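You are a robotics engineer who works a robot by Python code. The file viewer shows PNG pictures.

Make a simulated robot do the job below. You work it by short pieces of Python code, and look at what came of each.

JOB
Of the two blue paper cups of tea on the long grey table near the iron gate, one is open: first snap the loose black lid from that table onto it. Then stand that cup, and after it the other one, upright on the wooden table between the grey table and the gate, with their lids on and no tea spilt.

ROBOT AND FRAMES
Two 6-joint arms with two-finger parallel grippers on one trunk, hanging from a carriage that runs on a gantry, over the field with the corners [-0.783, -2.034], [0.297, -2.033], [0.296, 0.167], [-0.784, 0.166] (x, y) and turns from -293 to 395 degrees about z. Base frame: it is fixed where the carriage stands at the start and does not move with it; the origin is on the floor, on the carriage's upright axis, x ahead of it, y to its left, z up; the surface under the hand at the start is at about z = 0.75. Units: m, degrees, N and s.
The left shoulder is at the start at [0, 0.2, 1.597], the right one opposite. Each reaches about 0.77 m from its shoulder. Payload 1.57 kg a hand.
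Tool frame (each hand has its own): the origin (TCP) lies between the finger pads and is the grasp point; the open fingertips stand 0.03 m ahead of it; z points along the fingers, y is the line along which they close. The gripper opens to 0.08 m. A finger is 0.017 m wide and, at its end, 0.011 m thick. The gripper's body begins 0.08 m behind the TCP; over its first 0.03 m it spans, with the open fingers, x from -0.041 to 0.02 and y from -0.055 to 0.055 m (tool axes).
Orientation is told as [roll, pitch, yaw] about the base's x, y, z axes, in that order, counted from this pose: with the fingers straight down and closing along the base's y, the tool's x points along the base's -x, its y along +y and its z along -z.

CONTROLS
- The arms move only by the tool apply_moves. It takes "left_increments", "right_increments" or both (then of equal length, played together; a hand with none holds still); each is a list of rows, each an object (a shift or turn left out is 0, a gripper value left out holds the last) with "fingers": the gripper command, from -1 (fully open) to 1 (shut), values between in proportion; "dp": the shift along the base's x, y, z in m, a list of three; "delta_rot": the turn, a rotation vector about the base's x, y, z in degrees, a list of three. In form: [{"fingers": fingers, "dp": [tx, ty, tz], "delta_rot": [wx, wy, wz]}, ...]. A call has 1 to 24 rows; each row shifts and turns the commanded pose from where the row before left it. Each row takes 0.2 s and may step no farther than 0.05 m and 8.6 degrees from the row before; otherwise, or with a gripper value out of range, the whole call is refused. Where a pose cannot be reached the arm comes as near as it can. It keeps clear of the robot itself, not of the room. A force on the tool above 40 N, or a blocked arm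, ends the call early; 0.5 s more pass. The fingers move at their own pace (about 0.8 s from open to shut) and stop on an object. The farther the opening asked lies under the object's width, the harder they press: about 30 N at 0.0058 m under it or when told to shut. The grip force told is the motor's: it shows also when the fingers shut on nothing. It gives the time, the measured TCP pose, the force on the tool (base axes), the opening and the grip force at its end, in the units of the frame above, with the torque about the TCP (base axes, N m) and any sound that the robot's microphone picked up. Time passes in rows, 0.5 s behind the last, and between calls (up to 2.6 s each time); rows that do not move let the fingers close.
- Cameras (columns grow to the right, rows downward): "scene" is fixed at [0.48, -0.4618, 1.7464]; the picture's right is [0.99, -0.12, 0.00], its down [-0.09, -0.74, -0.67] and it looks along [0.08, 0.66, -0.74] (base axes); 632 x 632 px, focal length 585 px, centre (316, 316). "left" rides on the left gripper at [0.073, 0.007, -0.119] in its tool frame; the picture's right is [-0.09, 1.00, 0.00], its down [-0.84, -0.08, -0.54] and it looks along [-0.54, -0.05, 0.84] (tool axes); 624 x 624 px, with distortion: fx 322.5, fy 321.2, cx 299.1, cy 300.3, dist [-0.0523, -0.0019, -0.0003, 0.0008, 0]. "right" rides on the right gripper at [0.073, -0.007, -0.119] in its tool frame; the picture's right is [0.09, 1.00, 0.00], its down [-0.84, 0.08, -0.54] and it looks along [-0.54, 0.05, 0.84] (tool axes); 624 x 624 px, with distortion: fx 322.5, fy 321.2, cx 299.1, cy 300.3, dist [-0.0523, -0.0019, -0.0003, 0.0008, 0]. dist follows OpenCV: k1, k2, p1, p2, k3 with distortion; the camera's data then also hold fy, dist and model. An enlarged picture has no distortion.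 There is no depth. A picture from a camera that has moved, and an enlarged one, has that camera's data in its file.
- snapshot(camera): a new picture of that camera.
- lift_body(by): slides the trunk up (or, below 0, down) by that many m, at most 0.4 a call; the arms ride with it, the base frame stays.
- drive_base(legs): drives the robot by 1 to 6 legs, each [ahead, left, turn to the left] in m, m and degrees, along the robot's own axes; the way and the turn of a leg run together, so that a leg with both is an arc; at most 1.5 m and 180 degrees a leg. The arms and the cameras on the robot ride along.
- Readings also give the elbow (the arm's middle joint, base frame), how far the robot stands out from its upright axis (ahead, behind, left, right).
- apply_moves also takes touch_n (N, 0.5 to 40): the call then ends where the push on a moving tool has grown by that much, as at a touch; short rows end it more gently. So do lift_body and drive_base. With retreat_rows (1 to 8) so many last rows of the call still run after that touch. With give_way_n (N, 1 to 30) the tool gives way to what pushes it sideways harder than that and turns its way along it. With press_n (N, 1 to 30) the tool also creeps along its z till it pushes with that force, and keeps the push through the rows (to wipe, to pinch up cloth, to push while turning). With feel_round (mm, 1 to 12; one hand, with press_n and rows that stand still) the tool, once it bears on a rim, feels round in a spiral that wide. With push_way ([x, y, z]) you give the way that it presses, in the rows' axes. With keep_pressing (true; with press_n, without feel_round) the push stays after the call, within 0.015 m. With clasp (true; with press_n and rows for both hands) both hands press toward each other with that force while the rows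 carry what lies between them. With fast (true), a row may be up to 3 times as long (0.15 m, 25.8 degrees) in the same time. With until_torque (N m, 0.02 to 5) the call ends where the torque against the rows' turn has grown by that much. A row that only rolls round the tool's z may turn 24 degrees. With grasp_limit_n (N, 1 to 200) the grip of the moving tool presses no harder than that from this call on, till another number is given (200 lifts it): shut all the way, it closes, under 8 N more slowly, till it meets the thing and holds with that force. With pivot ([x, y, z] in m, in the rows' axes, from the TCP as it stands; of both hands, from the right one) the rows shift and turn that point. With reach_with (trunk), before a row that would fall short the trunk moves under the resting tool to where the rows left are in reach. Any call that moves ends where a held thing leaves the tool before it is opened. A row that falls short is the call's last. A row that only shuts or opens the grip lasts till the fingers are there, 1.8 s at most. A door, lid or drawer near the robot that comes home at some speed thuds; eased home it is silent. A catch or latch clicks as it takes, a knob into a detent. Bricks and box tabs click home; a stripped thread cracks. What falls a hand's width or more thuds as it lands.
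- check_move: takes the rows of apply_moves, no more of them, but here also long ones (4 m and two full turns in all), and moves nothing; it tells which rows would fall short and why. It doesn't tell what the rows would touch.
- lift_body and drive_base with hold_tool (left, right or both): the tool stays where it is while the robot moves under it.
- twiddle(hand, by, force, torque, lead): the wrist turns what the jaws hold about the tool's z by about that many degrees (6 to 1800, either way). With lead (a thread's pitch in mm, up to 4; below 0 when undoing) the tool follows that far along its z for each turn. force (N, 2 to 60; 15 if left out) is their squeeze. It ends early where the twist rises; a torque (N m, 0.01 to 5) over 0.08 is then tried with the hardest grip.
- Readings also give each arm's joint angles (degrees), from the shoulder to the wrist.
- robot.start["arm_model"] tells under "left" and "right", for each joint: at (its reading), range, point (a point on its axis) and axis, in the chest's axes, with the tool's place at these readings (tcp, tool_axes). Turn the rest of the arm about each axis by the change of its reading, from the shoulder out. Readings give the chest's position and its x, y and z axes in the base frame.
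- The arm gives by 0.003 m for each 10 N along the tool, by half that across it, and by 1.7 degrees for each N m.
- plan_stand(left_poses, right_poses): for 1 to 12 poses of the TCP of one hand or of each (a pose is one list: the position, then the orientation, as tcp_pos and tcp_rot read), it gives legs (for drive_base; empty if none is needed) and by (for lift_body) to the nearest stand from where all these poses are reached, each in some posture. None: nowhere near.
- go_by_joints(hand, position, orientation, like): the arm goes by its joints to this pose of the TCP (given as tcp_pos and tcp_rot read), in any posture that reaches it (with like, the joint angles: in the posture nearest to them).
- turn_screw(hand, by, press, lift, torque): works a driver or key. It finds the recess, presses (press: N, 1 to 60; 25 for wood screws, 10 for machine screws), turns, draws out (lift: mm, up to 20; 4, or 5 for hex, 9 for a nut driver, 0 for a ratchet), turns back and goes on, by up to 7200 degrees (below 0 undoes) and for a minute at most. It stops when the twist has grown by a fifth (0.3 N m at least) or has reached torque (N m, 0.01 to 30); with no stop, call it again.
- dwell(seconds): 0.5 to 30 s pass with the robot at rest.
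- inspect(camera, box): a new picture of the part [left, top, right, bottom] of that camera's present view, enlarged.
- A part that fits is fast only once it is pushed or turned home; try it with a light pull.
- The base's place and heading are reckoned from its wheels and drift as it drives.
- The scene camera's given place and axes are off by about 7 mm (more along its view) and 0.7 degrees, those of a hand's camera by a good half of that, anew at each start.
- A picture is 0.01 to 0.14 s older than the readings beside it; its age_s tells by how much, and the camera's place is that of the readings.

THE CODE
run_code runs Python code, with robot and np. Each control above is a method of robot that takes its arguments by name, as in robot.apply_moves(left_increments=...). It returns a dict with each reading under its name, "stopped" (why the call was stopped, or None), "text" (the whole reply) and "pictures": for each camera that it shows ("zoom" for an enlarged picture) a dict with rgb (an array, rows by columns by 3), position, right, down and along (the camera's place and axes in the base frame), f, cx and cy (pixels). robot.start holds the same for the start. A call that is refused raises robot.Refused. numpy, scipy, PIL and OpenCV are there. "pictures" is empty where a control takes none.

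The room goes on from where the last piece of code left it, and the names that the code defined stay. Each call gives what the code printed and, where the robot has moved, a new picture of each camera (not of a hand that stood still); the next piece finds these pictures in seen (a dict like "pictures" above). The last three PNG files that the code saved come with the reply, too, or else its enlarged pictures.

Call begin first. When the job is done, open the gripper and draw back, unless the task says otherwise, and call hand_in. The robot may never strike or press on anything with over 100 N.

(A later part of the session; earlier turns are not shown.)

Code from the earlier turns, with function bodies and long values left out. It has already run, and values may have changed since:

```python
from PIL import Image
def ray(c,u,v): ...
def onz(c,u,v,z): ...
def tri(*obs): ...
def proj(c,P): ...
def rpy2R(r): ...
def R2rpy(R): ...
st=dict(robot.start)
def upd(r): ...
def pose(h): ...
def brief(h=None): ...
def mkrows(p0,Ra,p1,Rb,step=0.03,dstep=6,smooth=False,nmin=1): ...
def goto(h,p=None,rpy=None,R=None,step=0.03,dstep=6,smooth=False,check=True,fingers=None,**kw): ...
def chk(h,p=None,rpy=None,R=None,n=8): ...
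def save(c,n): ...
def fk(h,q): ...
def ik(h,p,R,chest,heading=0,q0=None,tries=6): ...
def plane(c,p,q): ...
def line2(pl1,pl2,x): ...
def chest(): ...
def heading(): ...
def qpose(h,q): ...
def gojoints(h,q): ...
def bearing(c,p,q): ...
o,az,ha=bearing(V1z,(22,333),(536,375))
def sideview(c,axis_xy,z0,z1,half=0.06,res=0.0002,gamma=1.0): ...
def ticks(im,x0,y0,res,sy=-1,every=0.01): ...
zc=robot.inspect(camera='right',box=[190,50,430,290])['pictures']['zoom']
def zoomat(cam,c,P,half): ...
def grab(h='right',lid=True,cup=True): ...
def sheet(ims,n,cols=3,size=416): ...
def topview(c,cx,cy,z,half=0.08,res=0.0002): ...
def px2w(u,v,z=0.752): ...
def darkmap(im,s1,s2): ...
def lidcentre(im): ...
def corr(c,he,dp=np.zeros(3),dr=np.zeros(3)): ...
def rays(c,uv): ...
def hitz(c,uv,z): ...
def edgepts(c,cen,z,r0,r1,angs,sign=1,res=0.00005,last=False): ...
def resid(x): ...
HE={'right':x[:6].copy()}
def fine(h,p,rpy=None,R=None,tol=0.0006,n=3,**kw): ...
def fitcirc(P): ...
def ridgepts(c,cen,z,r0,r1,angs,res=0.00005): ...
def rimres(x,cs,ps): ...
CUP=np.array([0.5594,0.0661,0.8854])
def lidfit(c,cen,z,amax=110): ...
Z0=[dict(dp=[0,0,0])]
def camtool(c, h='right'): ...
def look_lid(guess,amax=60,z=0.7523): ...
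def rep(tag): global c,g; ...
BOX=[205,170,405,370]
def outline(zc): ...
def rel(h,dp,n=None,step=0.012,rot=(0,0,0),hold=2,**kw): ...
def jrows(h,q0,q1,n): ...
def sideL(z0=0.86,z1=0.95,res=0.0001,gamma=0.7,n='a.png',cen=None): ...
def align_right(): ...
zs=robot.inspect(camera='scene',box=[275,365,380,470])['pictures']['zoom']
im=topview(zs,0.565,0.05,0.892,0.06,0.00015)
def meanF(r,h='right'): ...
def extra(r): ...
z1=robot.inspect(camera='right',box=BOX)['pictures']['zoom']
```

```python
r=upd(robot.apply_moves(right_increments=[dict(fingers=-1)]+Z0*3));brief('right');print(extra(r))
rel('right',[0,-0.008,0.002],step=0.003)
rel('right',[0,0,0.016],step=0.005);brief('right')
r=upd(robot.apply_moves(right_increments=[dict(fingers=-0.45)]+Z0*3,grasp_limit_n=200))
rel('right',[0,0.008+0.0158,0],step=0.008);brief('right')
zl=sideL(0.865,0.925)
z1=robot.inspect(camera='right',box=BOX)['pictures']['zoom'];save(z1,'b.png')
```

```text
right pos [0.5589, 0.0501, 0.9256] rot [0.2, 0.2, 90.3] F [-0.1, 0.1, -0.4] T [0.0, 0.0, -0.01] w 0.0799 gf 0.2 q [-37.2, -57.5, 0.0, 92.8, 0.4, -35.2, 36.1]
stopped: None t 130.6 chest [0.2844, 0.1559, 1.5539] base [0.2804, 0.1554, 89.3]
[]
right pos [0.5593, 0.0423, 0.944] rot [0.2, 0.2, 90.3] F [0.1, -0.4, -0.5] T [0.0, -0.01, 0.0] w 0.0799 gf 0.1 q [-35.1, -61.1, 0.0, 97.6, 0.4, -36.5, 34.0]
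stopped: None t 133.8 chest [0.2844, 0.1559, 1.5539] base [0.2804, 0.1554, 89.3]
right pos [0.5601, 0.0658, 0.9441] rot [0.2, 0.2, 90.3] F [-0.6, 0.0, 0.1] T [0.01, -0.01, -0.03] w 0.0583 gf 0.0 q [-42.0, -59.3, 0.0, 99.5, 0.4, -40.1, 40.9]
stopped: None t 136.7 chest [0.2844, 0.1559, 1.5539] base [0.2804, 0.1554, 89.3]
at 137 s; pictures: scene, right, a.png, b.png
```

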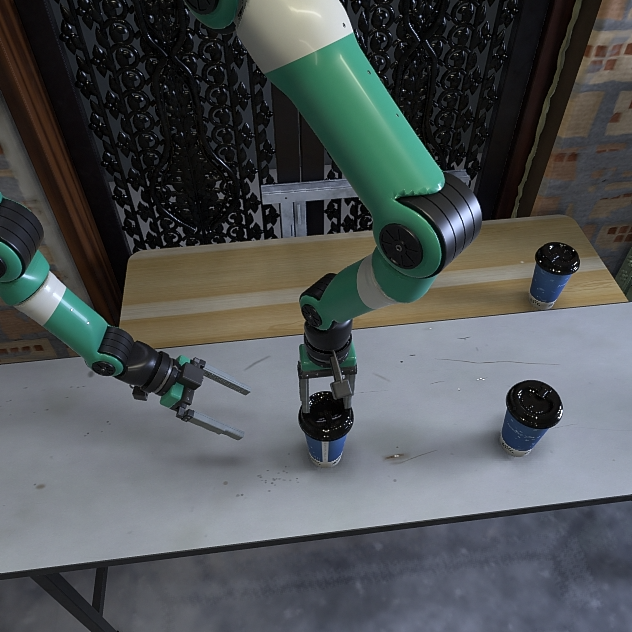

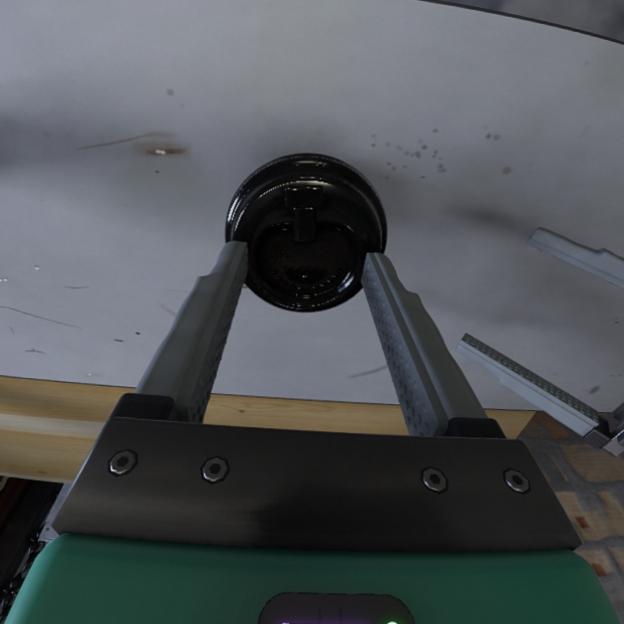

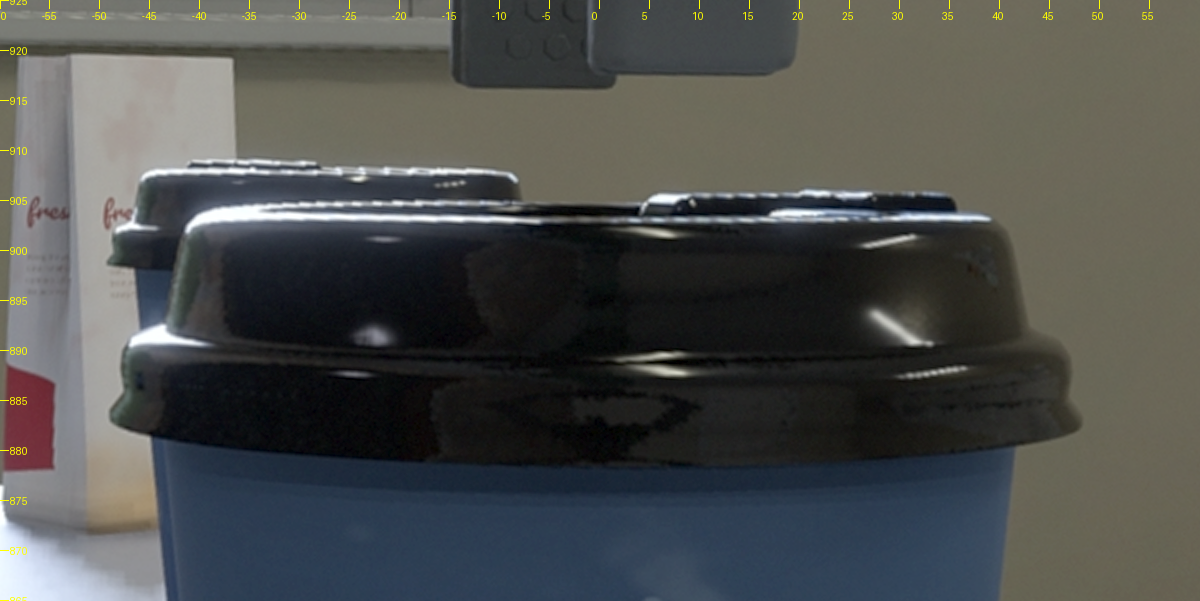

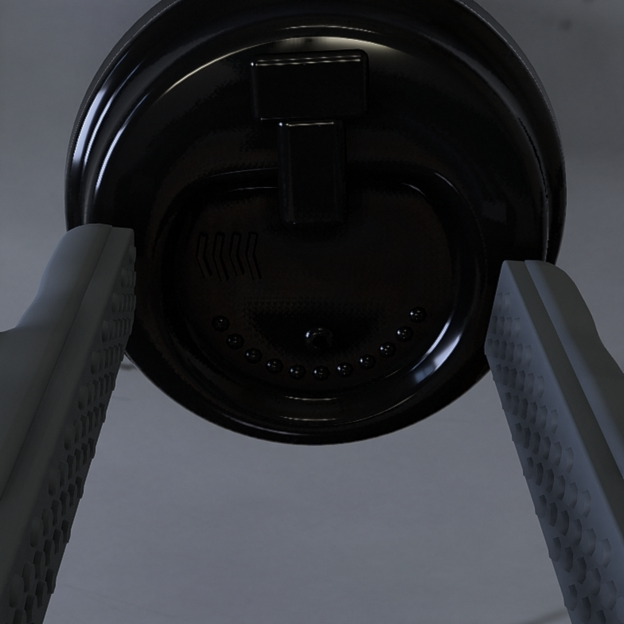

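```python
rel('right',[0,0.001,-0.008],step=0.004)
r=upd(robot.apply_moves(right_increments=[dict(dp=[0,0,-0.001])]*9,touch_n=3));brief('right');print(extra(r))
for f in (8,15):
    r=upd(robot.apply_moves(right_increments=Z0*10,press_n=f));print(f,st['right_tcp_pos'],meanF(r),st['right_wrist_force'],st['right_ft_torque'],extra(r))
    if any('click' in l or 'snap' in l for l in extra(r)): break
print(r['text'])
zl=sideL(0.865,0.925)
```

```text
right pos [0.5597, 0.0668, 0.9323] rot [0.1, 0.2, 90.3] F [-1.2, -0.1, 0.6] T [-0.01, -0.02, 0.0] w 0.0583 gf 0.1 q [-42.2, -57.3, 0.0, 95.8, 0.3, -38.4, 41.2]
stopped: stopped in row 7 (right hand): the force on the tool changed by as much as was asked; the commanded pose now lies on the row's line, as far along as the tool got t 139.9 chest [0.2844, 0.1559, 1.5538] base [0.2804, 0.1554, 89.3]
["stopped in row 7 (right hand): the force on the tool changed by as much as was asked; the commanded pose now lies on the row's line, as far along as the tool got"]
8 [0.5597, 0.0668, 0.9322] [-0.51  0.01  7.53] [-0.1, -0.7, 7.4] [-0.02, -0.07, -0.02] []
15 [0.5597, 0.0668, 0.9321] [-0.15 -0.01 13.99] [-1.2, 0.3, 16.2] [-0.01, -0.13, -0.04] []
time_s: 144.5
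left_tcp_pos: [0.3994, 0.1029, 0.8893]
left_tcp_rot: [0.2, -50.2, -9.9]
left_wrist_force: [-0.3, 0.3, -1.2]
left_mean force: [-0.13, 0.1, 0.07]
left_ft_torque: [0.01, 0.01, 0.02]
left_width: 0.08
left_grip_force: 0.1
left_joint angles: [-99.3, 6.0, 0.0, 22.1, 0.0, 21.9, -0.1]
left_elbow: [0.1464, 0.1456, 1.2555]
right_tcp_pos: [0.5597, 0.0668, 0.9321]
right_tcp_rot: [0.0, 0.1, 90.2]
right_wrist_force: [-1.2, 0.3, 16.2]
right_mean force: [-0.15, -0.01, 13.99]
right_ft_torque: [-0.01, -0.13, -0.04]
right_width: 0.0578
right_grip_force: 0.0
right_joint angles: [-41.8, -57.1, 0.0, 95.7, 0.1, -38.5, 40.9]
right_elbow: [0.6391, -0.025, 1.3623]
right joints allow a turn about the tool's z of: [130.0, -210.0]
trunk travel left (down, up): [-0.553, 0.083]
robot x, y, heading: [0.2804, 0.1554, 89.3]
stands out: [0.29, 0.251, 0.272, 0.43]
chest position: [0.2848, 0.1558, 1.554]
chest axes: [[0.0099, 1.0, -0.0001], [-1.0, 0.0099, -0.0005], [-0.0005, 0.0001, 1.0]]
at 145 s; pictures: scene, right, a.png
```

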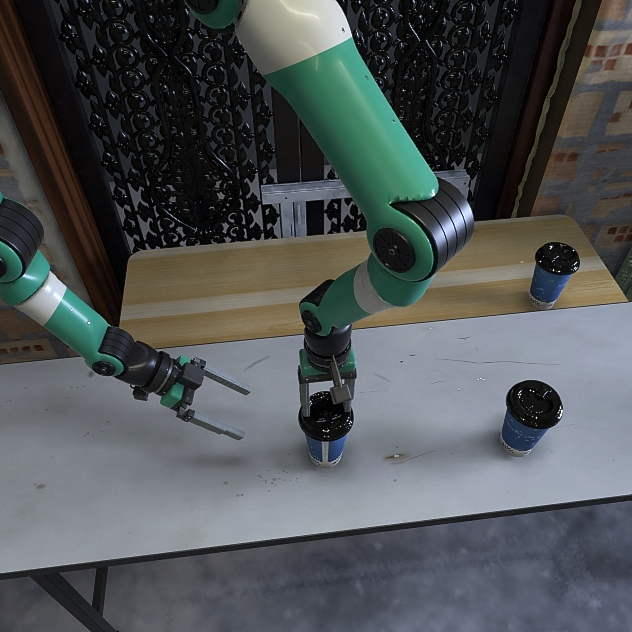

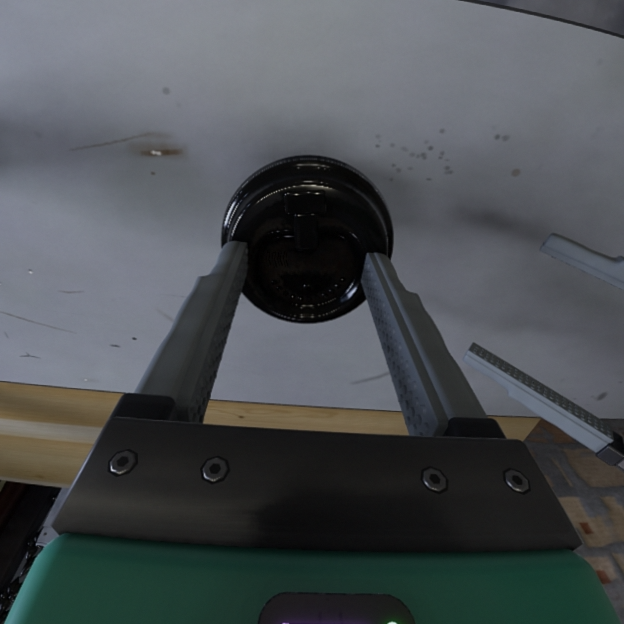

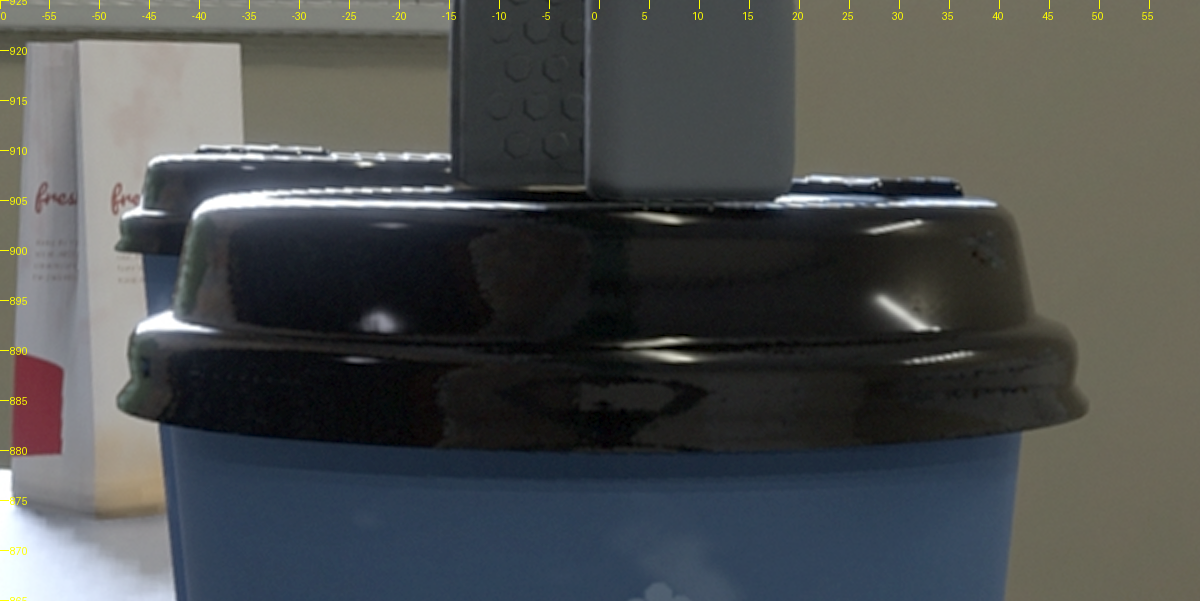

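```python
for f in (20,25,30):
    r=upd(robot.apply_moves(right_increments=Z0*10,press_n=f));print(f,st['right_tcp_pos'],meanF(r),st['right_wrist_force'],st['right_ft_torque'],extra(r),[k for k in r if 'sound' in k])
    if extra(r) or st['right_tcp_pos'][2]<0.9312: break
zl=sideL(0.865,0.925)
```

```text
20 [0.5597, 0.0669, 0.9321] [-0.22  0.45 19.42] [-0.1, 1.5, 19.3] [0.01, -0.12, 0.01] [] []
25 [0.5598, 0.0668, 0.932] [-0.67  0.38 24.28] [-0.6, 0.6, 27.2] [0.07, -0.09, -0.04] [] []
30 [0.5599, 0.0668, 0.932] [-0.88  0.25 29.56] [-0.4, 0.8, 30.5] [0.03, -0.11, -0.04] [] []
at 151 s; pictures: scene, a.png
```

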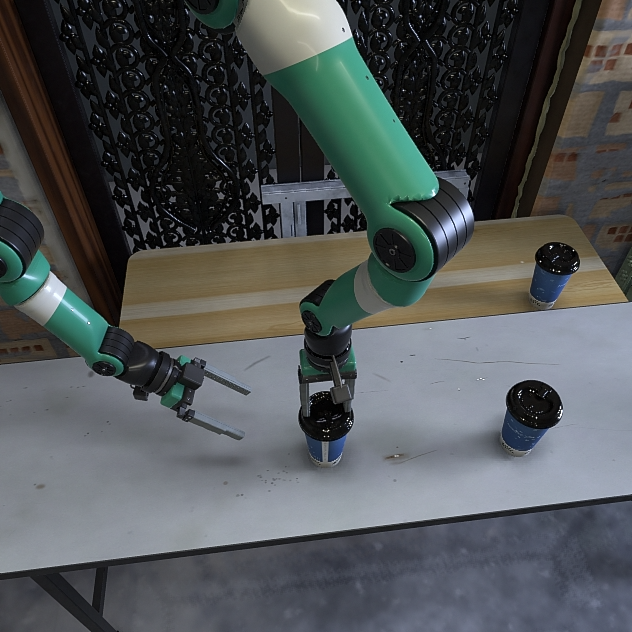

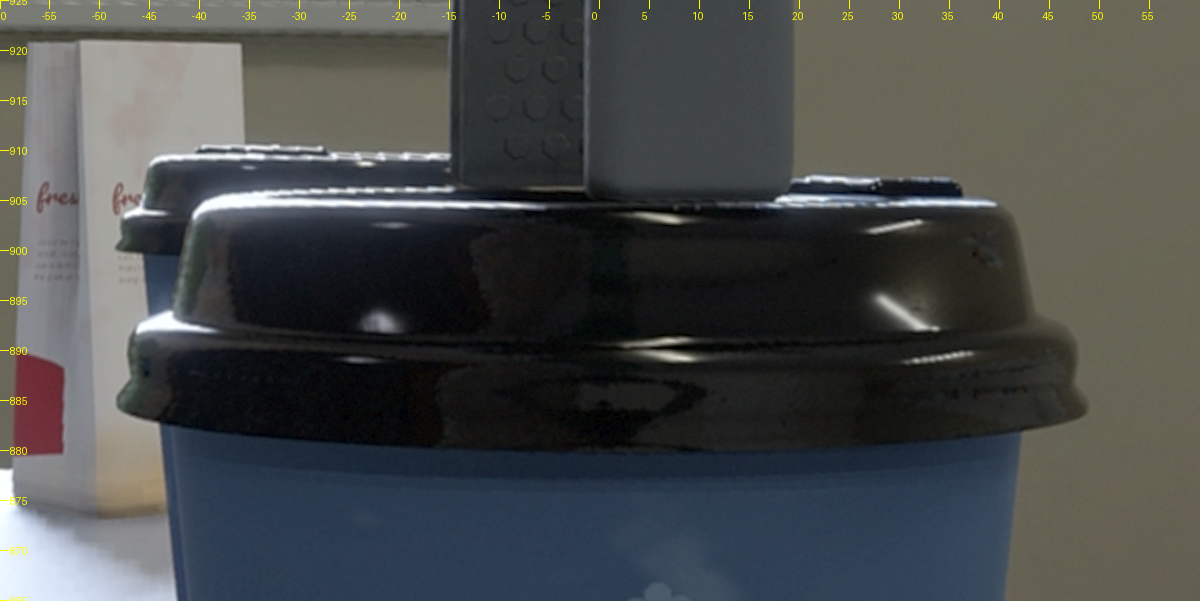

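```python
r=upd(robot.apply_moves(right_increments=[dict(dp=[0,0,0.002])]*10+Z0*2));brief('right');print(extra(r))
cl=robot.snapshot(camera='left')['pictures']['left']
zl1=zoomat('left',cl,np.r_[CUP[:2],0.825],0.095)
zl2=zoomat('left',cl,np.r_[CUP[:2],0.885],0.06)
zl3=zoomat('left',cl,np.r_[CUP[:2],0.77],0.06)
im1=sideview(zl1,CUP[:2],0.73,0.915,half=0.06,res=0.0002,gamma=0.7)
c2=corr(zc,HE['right'])
ax2=c2['position'][:2]+0.2507*np.array([np.cos(az),np.sin(az)])
im2=sideview(c2,ax2,0.73,0.915,half=0.06,res=0.0002,gamma=0.7)
I=Image.new('RGB',(1200,926));I.paste(ticks(im1,-0.06,0.915,0.0002),(0,0));I.paste(ticks(im2,-0.06,0.915,0.0002),(600,0));I.save('a.png')
```

```text
right pos [0.5597, 0.0666, 0.943] rot [0.1, 0.2, 90.2] F [0.2, 0.2, 0.4] T [0.0, -0.01, -0.01] w 0.0581 gf 0.0 q [-42.2, -59.0, 0.0, 99.2, 0.4, -40.0, 41.1]
stopped: None t 153.6 chest [0.2829, 0.1569, 1.5529] base [0.2804, 0.1554, 89.3]
[]
at 154 s; pictures: scene, right, a.png
```

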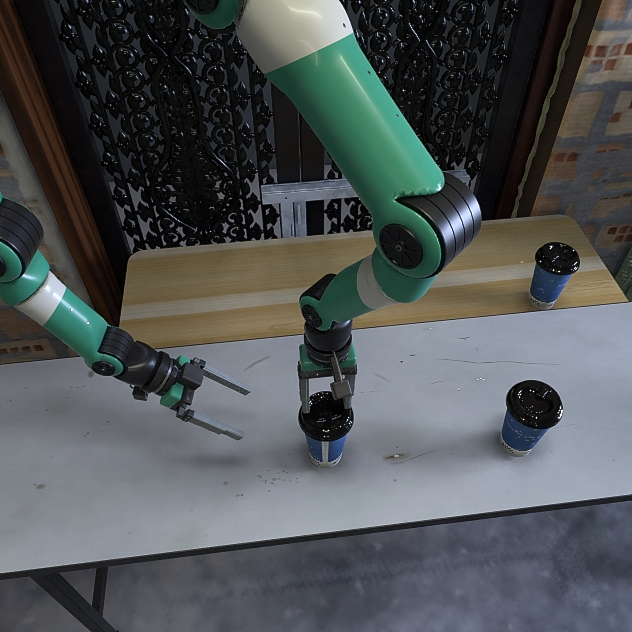

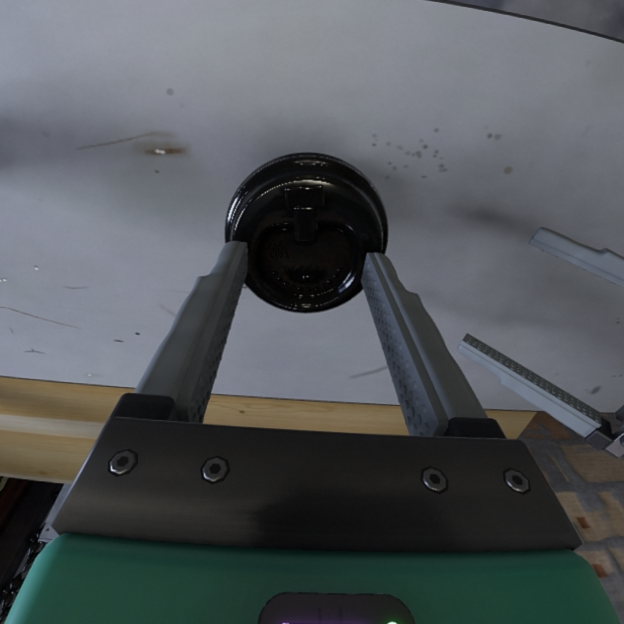

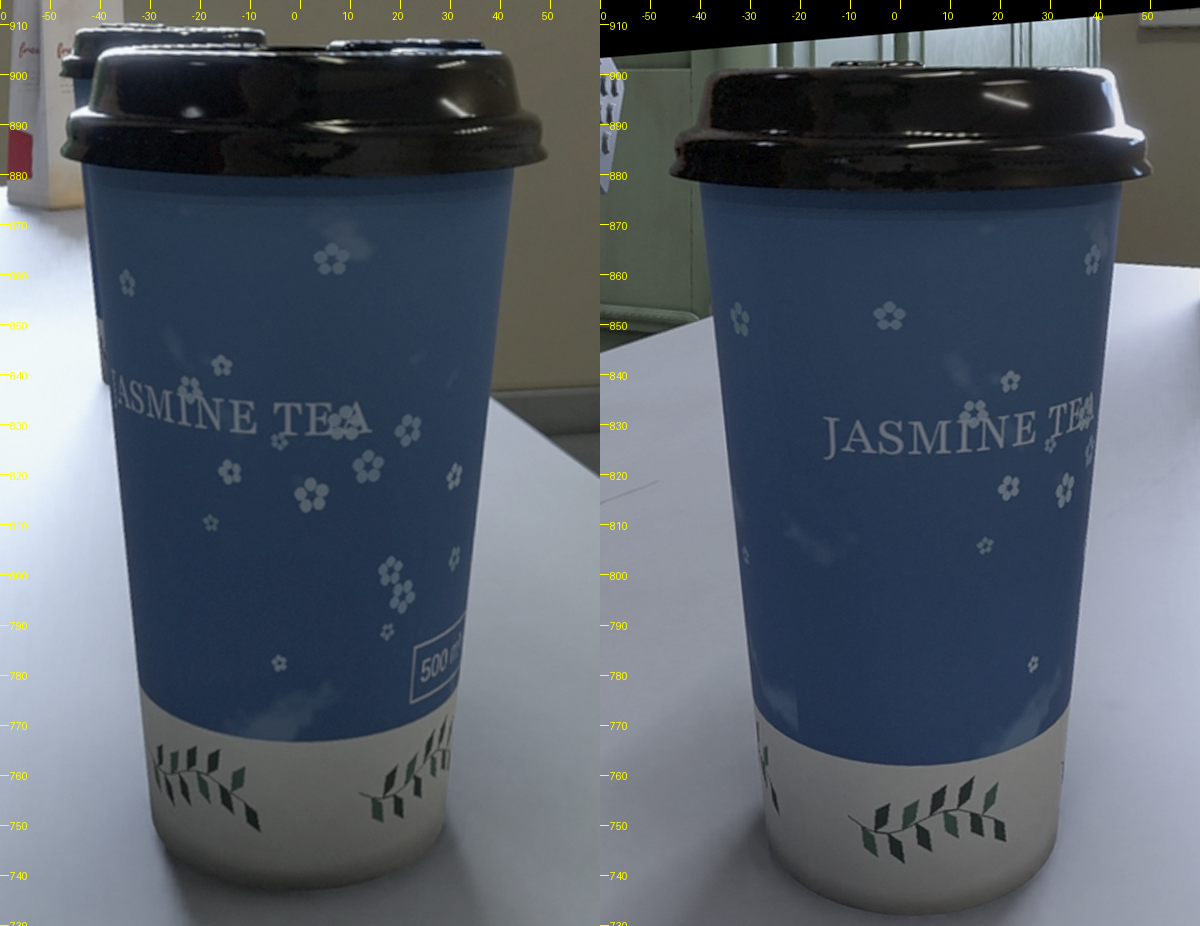

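```python
rel('right',[-0.0005,-0.0228,0],step=0.008)
r=upd(robot.apply_moves(right_increments=[dict(fingers=-1)]+Z0*2))
r=rel('right',[0,0,-0.0175],step=0.004,touch_n=3);brief('right')
r=upd(robot.apply_moves(right_increments=[dict(dp=[0,0.001,0])]*5+Z0*4,touch_n=3));brief('right');print(meanF(r))
z1=robot.inspect(camera='right',box=BOX)['pictures']['zoom'];print(outline(z1));save(z1,'b.png')
zl=sideL(0.865,0.925)
```

```text
right pos [0.5588, 0.0445, 0.9248] rot [0.4, 0.1, 90.2] F [-1.1, 0.0, 0.0] T [-0.03, 0.03, 0.03] w 0.0799 gf 0.0 q [-35.6, -57.6, 0.0, 91.7, 0.4, -34.0, 34.5]
stopped: None t 158.3 chest [0.2829, 0.1569, 1.5529] base [0.2804, 0.1554, 89.3]
right pos [0.5589, 0.0497, 0.9247] rot [0.1, 0.1, 90.0] F [1.0, -0.4, 0.5] T [-0.02, -0.07, -0.01] w 0.0799 gf 0.1 q [-36.6, -57.2, 0.0, 92.1, 0.4, -34.9, 35.6]
stopped: None t 160.3 chest [0.283, 0.1569, 1.5529] base [0.2804, 0.1554, 89.3]
[ 0.69 -0.58  0.12]
[104, 556, 116, 576, 108, 486]
at 160 s; pictures: scene, right, b.png, a.png
```

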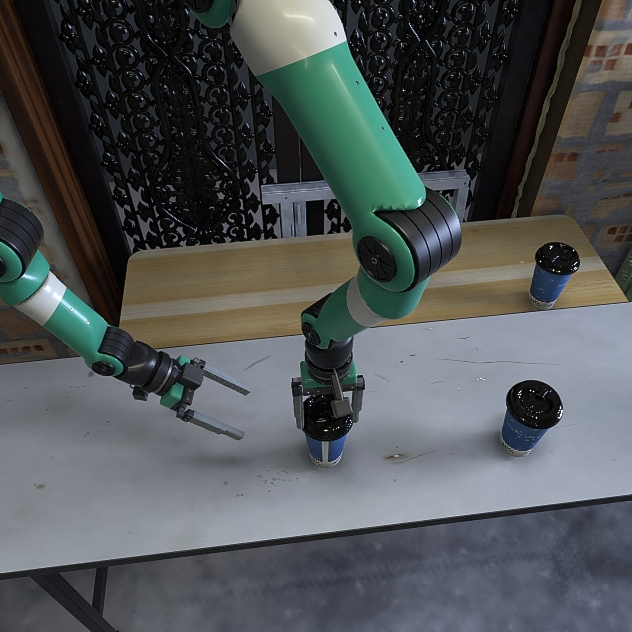

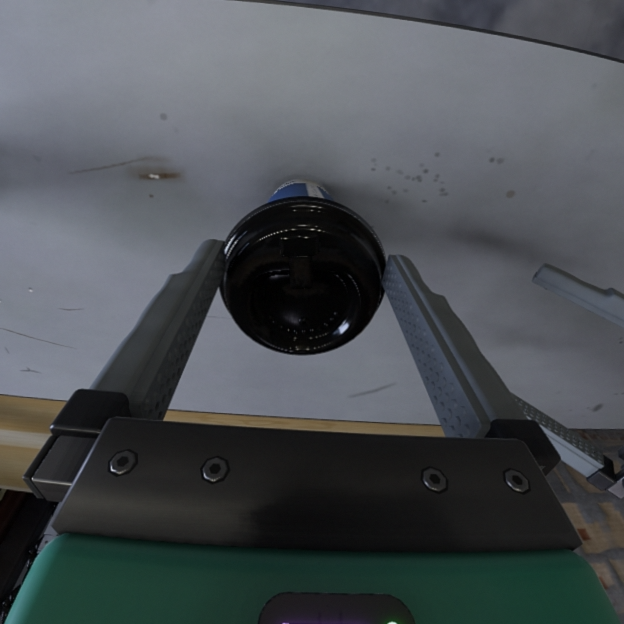

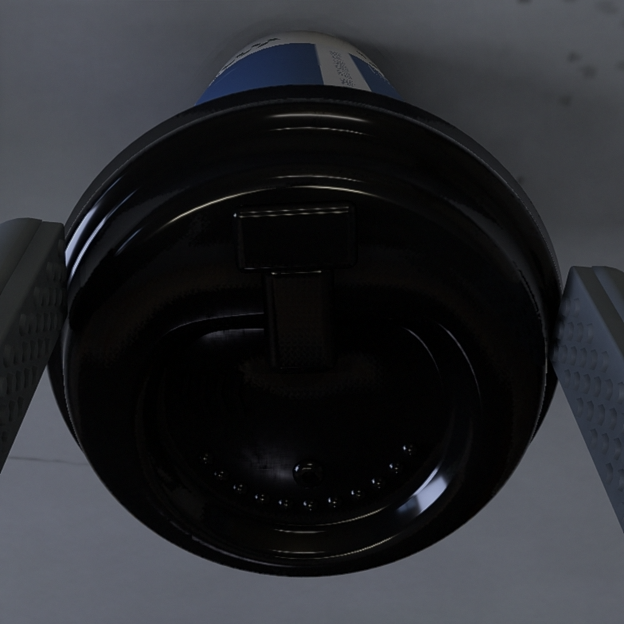

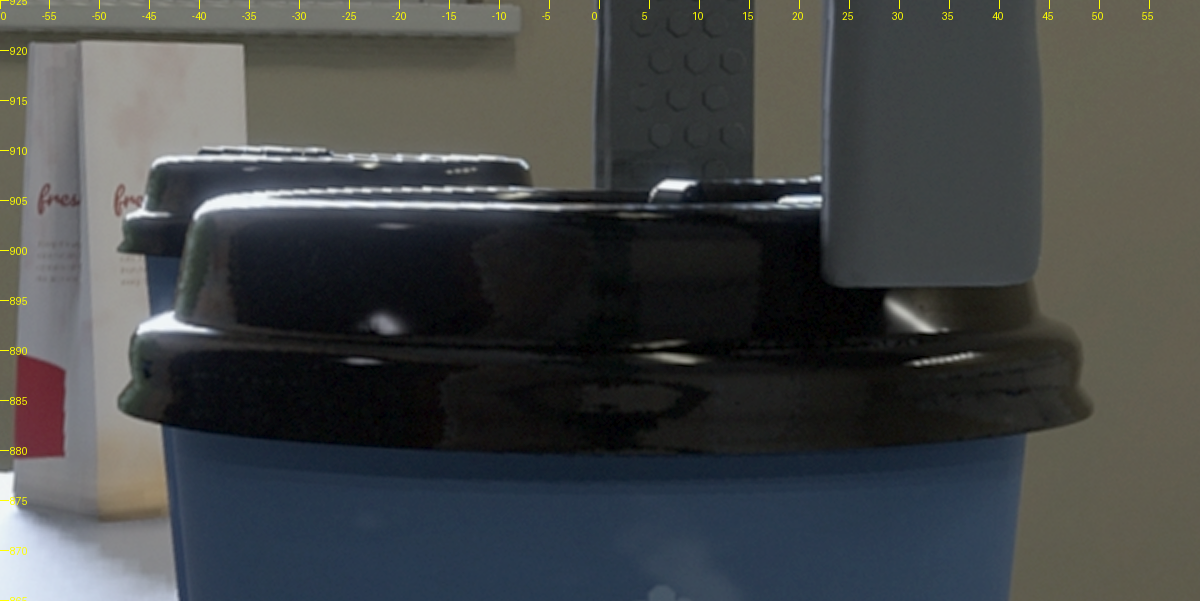

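```python
r=upd(robot.apply_moves(right_increments=[dict(dp=[0.0005,0,0.0012])]+Z0*5));print(st['right_tcp_pos'],meanF(r))
r=upd(robot.apply_moves(right_increments=[dict(fingers=1-2*0.076/0.08)]+Z0*6,grasp_limit_n=2.5));print(st['right_tcp_pos'],meanF(r),st['right_width'],st['right_grip_force'])
for k in range(5):
    r=upd(robot.apply_moves(right_increments=[dict(dp=[0,0,0.0006])]+Z0*5));F=meanF(r)
    print(k,st['right_tcp_pos'],F,st['right_ft_torque'],st['right_width'],st['right_grip_force'],extra(r))
    if F[2]<-2.2 or r['stopped'] or st['right_width']<0.0772: break
zl=sideL(0.865,0.925)
```

```text
[0.5592, 0.0492, 0.9271] [-0.35 -0.27  0.18]
[0.5591, 0.049, 0.927] [-0.66 -0.02  0.08] 0.0791 3.4
0 [0.5591, 0.049, 0.927] [-0.15 -0.22  0.08] [0.04, -0.06, 0.04] 0.0791 3.4 []
1 [0.5592, 0.0492, 0.9274] [-0.19 -0.21 -1.17] [-0.04, 0.0, 0.0] 0.0788 1.9 []
2 [0.5594, 0.0487, 0.9282] [-0.13 -0.6  -0.86] [-0.05, 0.0, 0.01] 0.0784 0.7 []
3 [0.5594, 0.0487, 0.9282] [-0.11 -0.45 -0.7 ] [-0.03, -0.01, -0.01] 0.0784 1.7 []
4 [0.5595, 0.0484, 0.929] [ 0.24 -0.46 -0.21] [-0.02, -0.02, 0.01] 0.0774 2.8 []
at 170 s; pictures: scene, right, a.png
```

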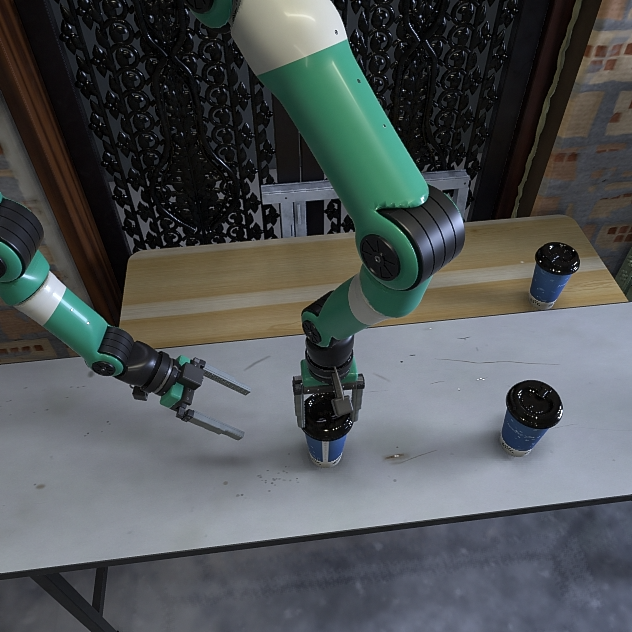

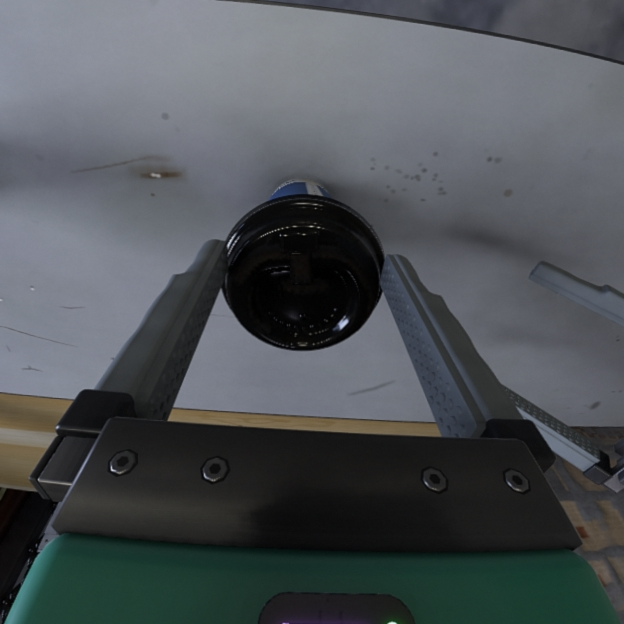

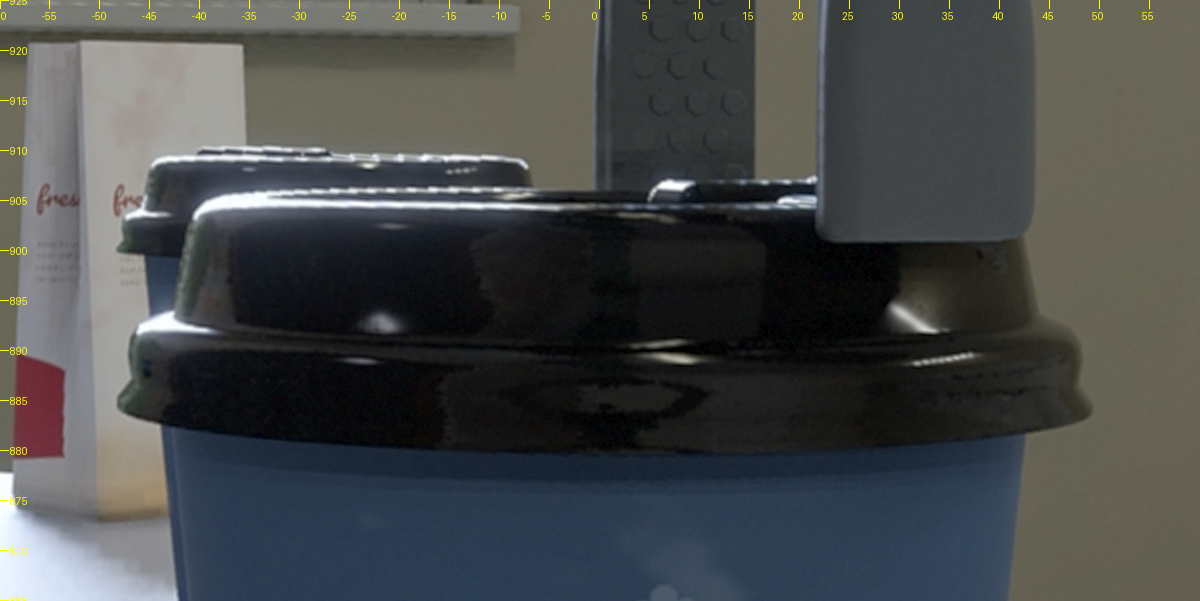

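```python
r=upd(robot.apply_moves(right_increments=[dict(fingers=-1)]+Z0*3,grasp_limit_n=200))
rel('right',[0,-0.004,0.022],step=0.005);brief('right')
zl=sideL(0.865,0.925)
upd(robot.lift_body(by=0.075));brief()
q0=st['right_joint angles'];qm=[0,-20,0,105,0,-40,0];qp=[90,55,0,75,0,-45,0]
rows1,P=jrows('right',q0,qm,24);print(np.array([p for p,_ in P])[::3]);print(robot.check_move(right_increments=rows1)['text'])
rows2,P=jrows('right',qm,qp,48);print(np.array([p for p,_ in P])[::6])
hd=heading();ch,_=chest()
for p,rp in (([0.46,0.085,0.826],[0,-65,-11]),([0.552,0.0675,0.826],[0,-65,-11]),([0.552,0.0675,0.876],[0,-65,-11]),([0.43,0.535,0.876],[0,-65,47]),([0.43,0.535,0.81],[0,-65,47])):
    q,cst=ik('left',p,rpy2R(rp),np.r_[ch[:2],1.30],hd,q0=[-90,-10,0,60,0,0,0],tries=2);print(p,q,round(cst,4),fk('left',q)[2][3][2]+1.30)
```

```text
right pos [0.5598, 0.0455, 0.951] rot [0.3, 0.1, 90.1] F [-0.6, 0.4, 0.2] T [-0.01, 0.04, 0.02] w 0.0801 gf 0.0 q [-36.3, -62.0, 0.0, 100.0, 0.5, -38.0, 35.1]
stopped: None t 173.5 chest [0.2829, 0.1569, 1.5529] base [0.2804, 0.1554, 89.3]
left pos [0.3995, 0.1038, 0.963] rot [0.1, -50.1, -10.1] F [0.3, -1.1, -0.6] T [-0.04, 0.02, -0.02] w 0.08 gf 0.1 q [-99.4, 5.8, 0.0, 22.7, 0.0, 21.6, -0.1]
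right pos [0.5605, 0.0456, 1.0247] rot [0.3, 0.1, 90.1] F [0.1, -0.7, 0.2] T [-0.01, 0.01, -0.01] w 0.0801 gf 0.1 q [-36.2, -61.9, 0.0, 100.1, 0.5, -38.0, 35.0]
stopped: None t 175.1 chest [0.2833, 0.1558, 1.6286] base [0.2804, 0.1554, 89.3]
[[0.5584 0.0463 1.0261]
 [0.5458 0.0593 1.0231]
 [0.5134 0.0995 1.0175]
 [0.476  0.1668 1.0171]
 [0.4509 0.253  1.0291]
 [0.4474 0.341  1.054 ]
 [0.4612 0.4126 1.0848]
 [0.4785 0.4572 1.11  ]
 [0.486  0.472  1.1197]]
every row is in reach
[[0.486  0.472  1.1197]
 [0.5064 0.4917 1.1277]
 [0.577  0.5385 1.1554]
 [0.7093 0.5736 1.21  ]
 [0.8836 0.5467 1.2936]
 [1.0421 0.4414 1.3954]
 [1.1368 0.3002 1.4933]
 [1.1705 0.1882 1.5631]
 [1.1759 0.147  1.5882]]
[0.46, 0.085, 0.826] [-100.2997  -14.803     0.       93.834     0.4875  -14.0268   -0.5258] 0.0 0.9986099543506106
[0.552, 0.0675, 0.826] [-100.2671    2.9134    0.       75.969     0.6156  -13.8785   -0.6642] 0.0 0.9991919430036398
[0.552, 0.0675, 0.876] [-100.267     0.6825    0.       91.0149    0.3328  -26.6931   -0.3643] 0.0 0.9975205812724919
[0.43, 0.535, 0.876] [-41.6787   7.5697   0.      82.5159   1.6095 -25.0914  -1.7732] 0.0 1.0041455955759486
[0.43, 0.535, 0.81] [-41.6802  11.9606   0.      59.739    5.8001  -6.7315  -6.0751] 0.0 1.0106068671093342
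at 175 s; pictures: scene, right, left, a.png
```

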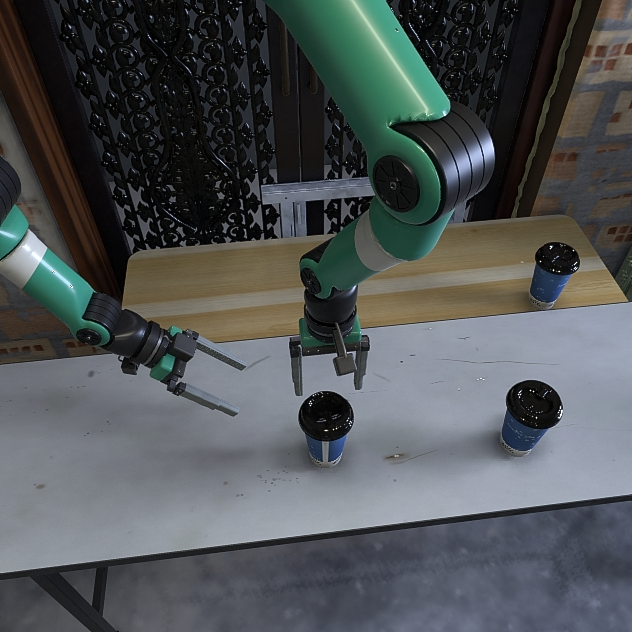

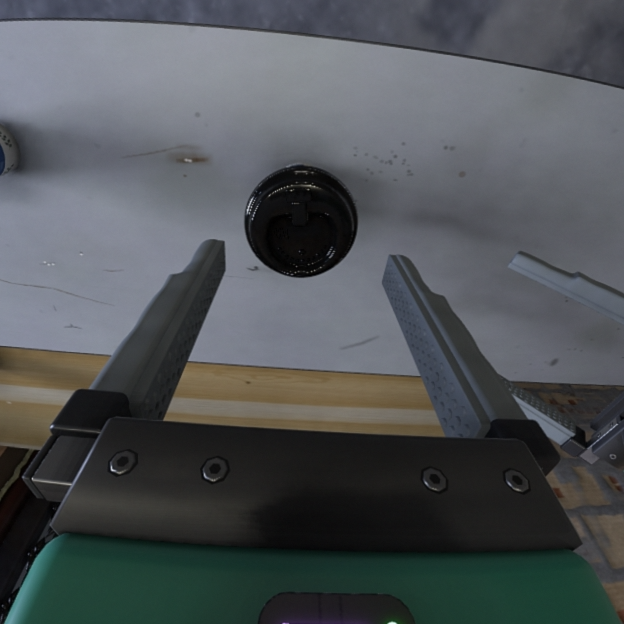

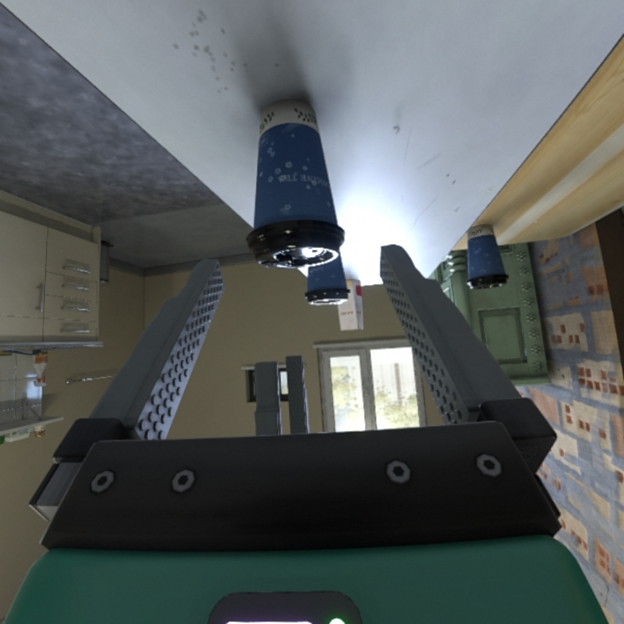

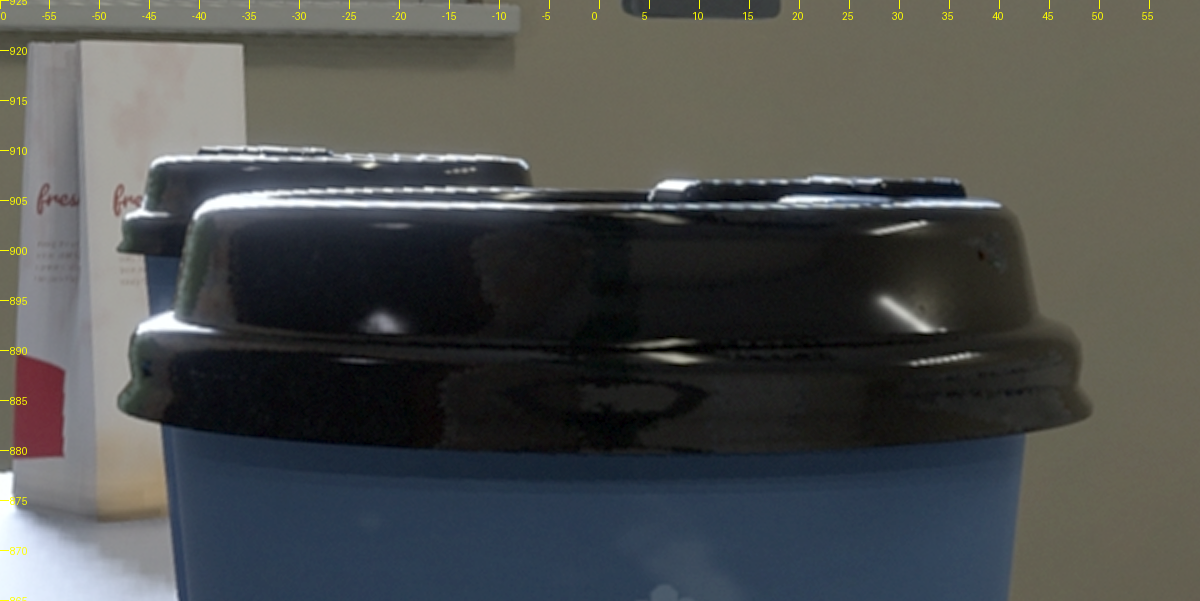

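```python
def play(h,rows,**kw):
    for i in range(0,len(rows),24):
        r=upd(robot.apply_moves(**{h+'_increments':rows[i:i+24]},**kw))
        if r['stopped']: print('STOP',r['stopped']);break
    return r
goto('left',[0.31,0.118,1.0],[0,-50,-10],smooth=True,step=0.025);brief('left')
rows1,P=jrows('right',st['right_joint angles'],qm,24);r=play('right',rows1);brief('right')
assert not r['stopped']
vW=robot.snapshot(camera='right')['pictures']['right']
rows2,P=jrows('right',st['right_joint angles'],qp,48);r=play('right',rows2);brief('right')
assert not r['stopped']
ch,_=chest();hd=heading()
qpre,_=ik('left',[0.44,0.0893,0.826],rpy2R([0,-65,-11]),np.r_[ch[:2],1.30],hd,q0=[-100,-15,0,90,0,-14,0],tries=1);print(qpre)
rows,P=jrows('left',st['left_joint angles'],qpre,20);r=play('left',rows);brief('left')
```

```text
left pos [0.3101, 0.1174, 0.9999] rot [0.0, -50.0, -10.0] F [0.1, -0.6, 0.5] T [0.03, 0.03, -0.02] w 0.08 gf 0.1 q [-100.1, -22.5, 0.0, 66.9, 5.4, 5.6, -4.9]
stopped: None t 177.1 chest [0.2833, 0.1558, 1.6286] base [0.2804, 0.1554, 89.3]
right pos [0.4869, 0.472, 1.1191] rot [0.1, -45.1, 89.2] F [-0.1, 0.0, 0.6] T [-0.01, 0.0, 0.0] w 0.0801 gf 0.1 q [0.0, -20.0, 0.0, 104.9, -0.1, -39.9, 0.3]
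stopped: None t 182.3 chest [0.2833, 0.1558, 1.6288] base [0.2804, 0.1554, 89.3]
right pos [1.1761, 0.1458, 1.5892] rot [-5.0, -84.8, 4.3] F [-0.1, 0.2, 0.5] T [-0.02, 0.01, -0.02] w 0.0801 gf 0.2 q [89.9, 55.0, 0.0, 75.4, -0.3, -45.6, -0.3]
stopped: None t 192.9 chest [0.2833, 0.1558, 1.6288] base [0.2804, 0.1554, 89.3]
[-100.1368  -18.4749    0.       96.6086    1.1695  -13.1319   -1.2606]
left pos [0.4404, 0.0891, 1.1545] rot [0.1, -64.8, -11.0] F [0.1, -0.1, -0.6] T [-0.02, 0.0, 0.0] w 0.08 gf 0.0 q [-100.3, -18.4, 0.0, 96.8, 0.7, -13.6, -0.8]
stopped: None t 197.3 chest [0.2833, 0.1558, 1.6288] base [0.2804, 0.1554, 89.3]
at 197 s; pictures: scene, right, left
```

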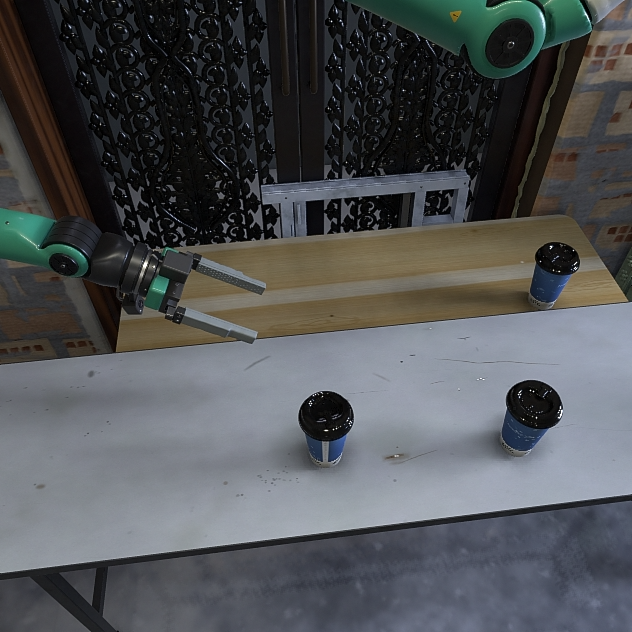

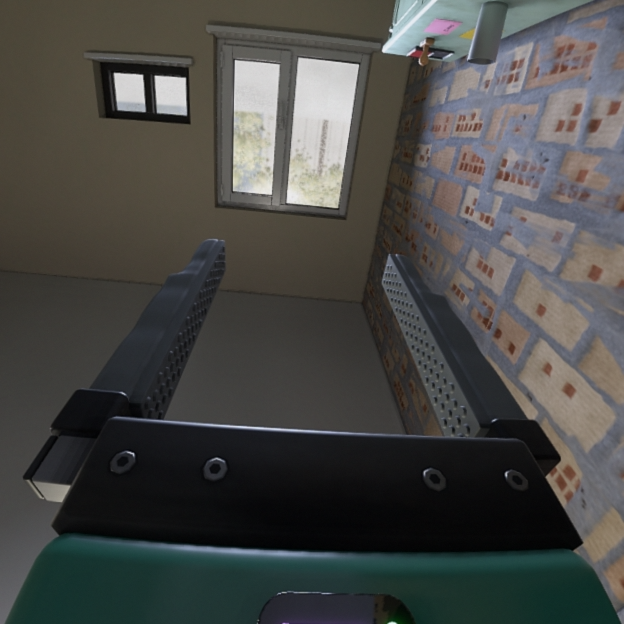

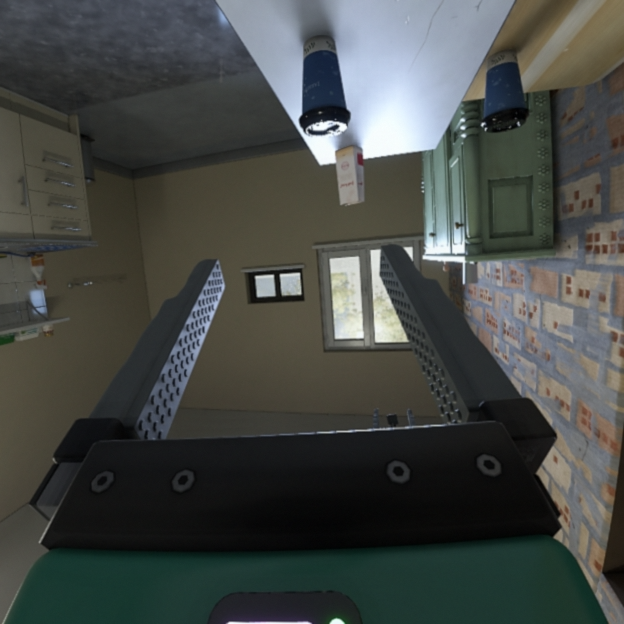

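```python
upd(robot.lift_body(by=-0.28));brief()
upd(robot.lift_body(by=-0.048,touch_n=6));brief()
zs=robot.inspect(camera='scene',box=[100,330,380,520])['pictures']['zoom'];save(zs,'a.png')
```

```text
left pos [0.44, 0.088, 0.8743] rot [0.0, -64.8, -11.0] F [-0.1, -0.8, -0.4] T [0.02, 0.01, -0.01] w 0.08 gf 0.0 q [-100.3, -18.3, 0.0, 96.2, 0.8, -13.3, -0.9]
right pos [1.176, 0.1469, 1.3098] rot [-5.1, -84.8, 4.4] F [-0.5, -1.2, -0.2] T [-0.01, 0.02, -0.01] w 0.0801 gf 0.0 q [89.9, 54.8, 0.0, 75.5, -0.4, -45.5, -0.2]
stopped: None t 201.3 chest [0.2844, 0.1558, 1.3508] base [0.2804, 0.1554, 89.3]
left pos [0.4415, 0.0885, 0.8264] rot [0.0, -64.8, -11.0] F [0.0, 0.6, 0.1] T [0.0, -0.01, 0.02] w 0.08 gf 0.1 q [-100.3, -18.2, 0.0, 96.0, 0.9, -13.1, -1.0]
right pos [1.1749, 0.1467, 1.261] rot [-5.1, -84.8, 4.4] F [0.1, 0.2, -0.7] T [-0.04, 0.0, -0.02] w 0.0801 gf 0.0 q [89.9, 54.7, 0.0, 75.5, -0.4, -45.4, -0.2]
stopped: None t 204.8 chest [0.2842, 0.1564, 1.3038] base [0.2804, 0.1554, 89.3]
at 205 s; pictures: scene, right, left, a.png
```

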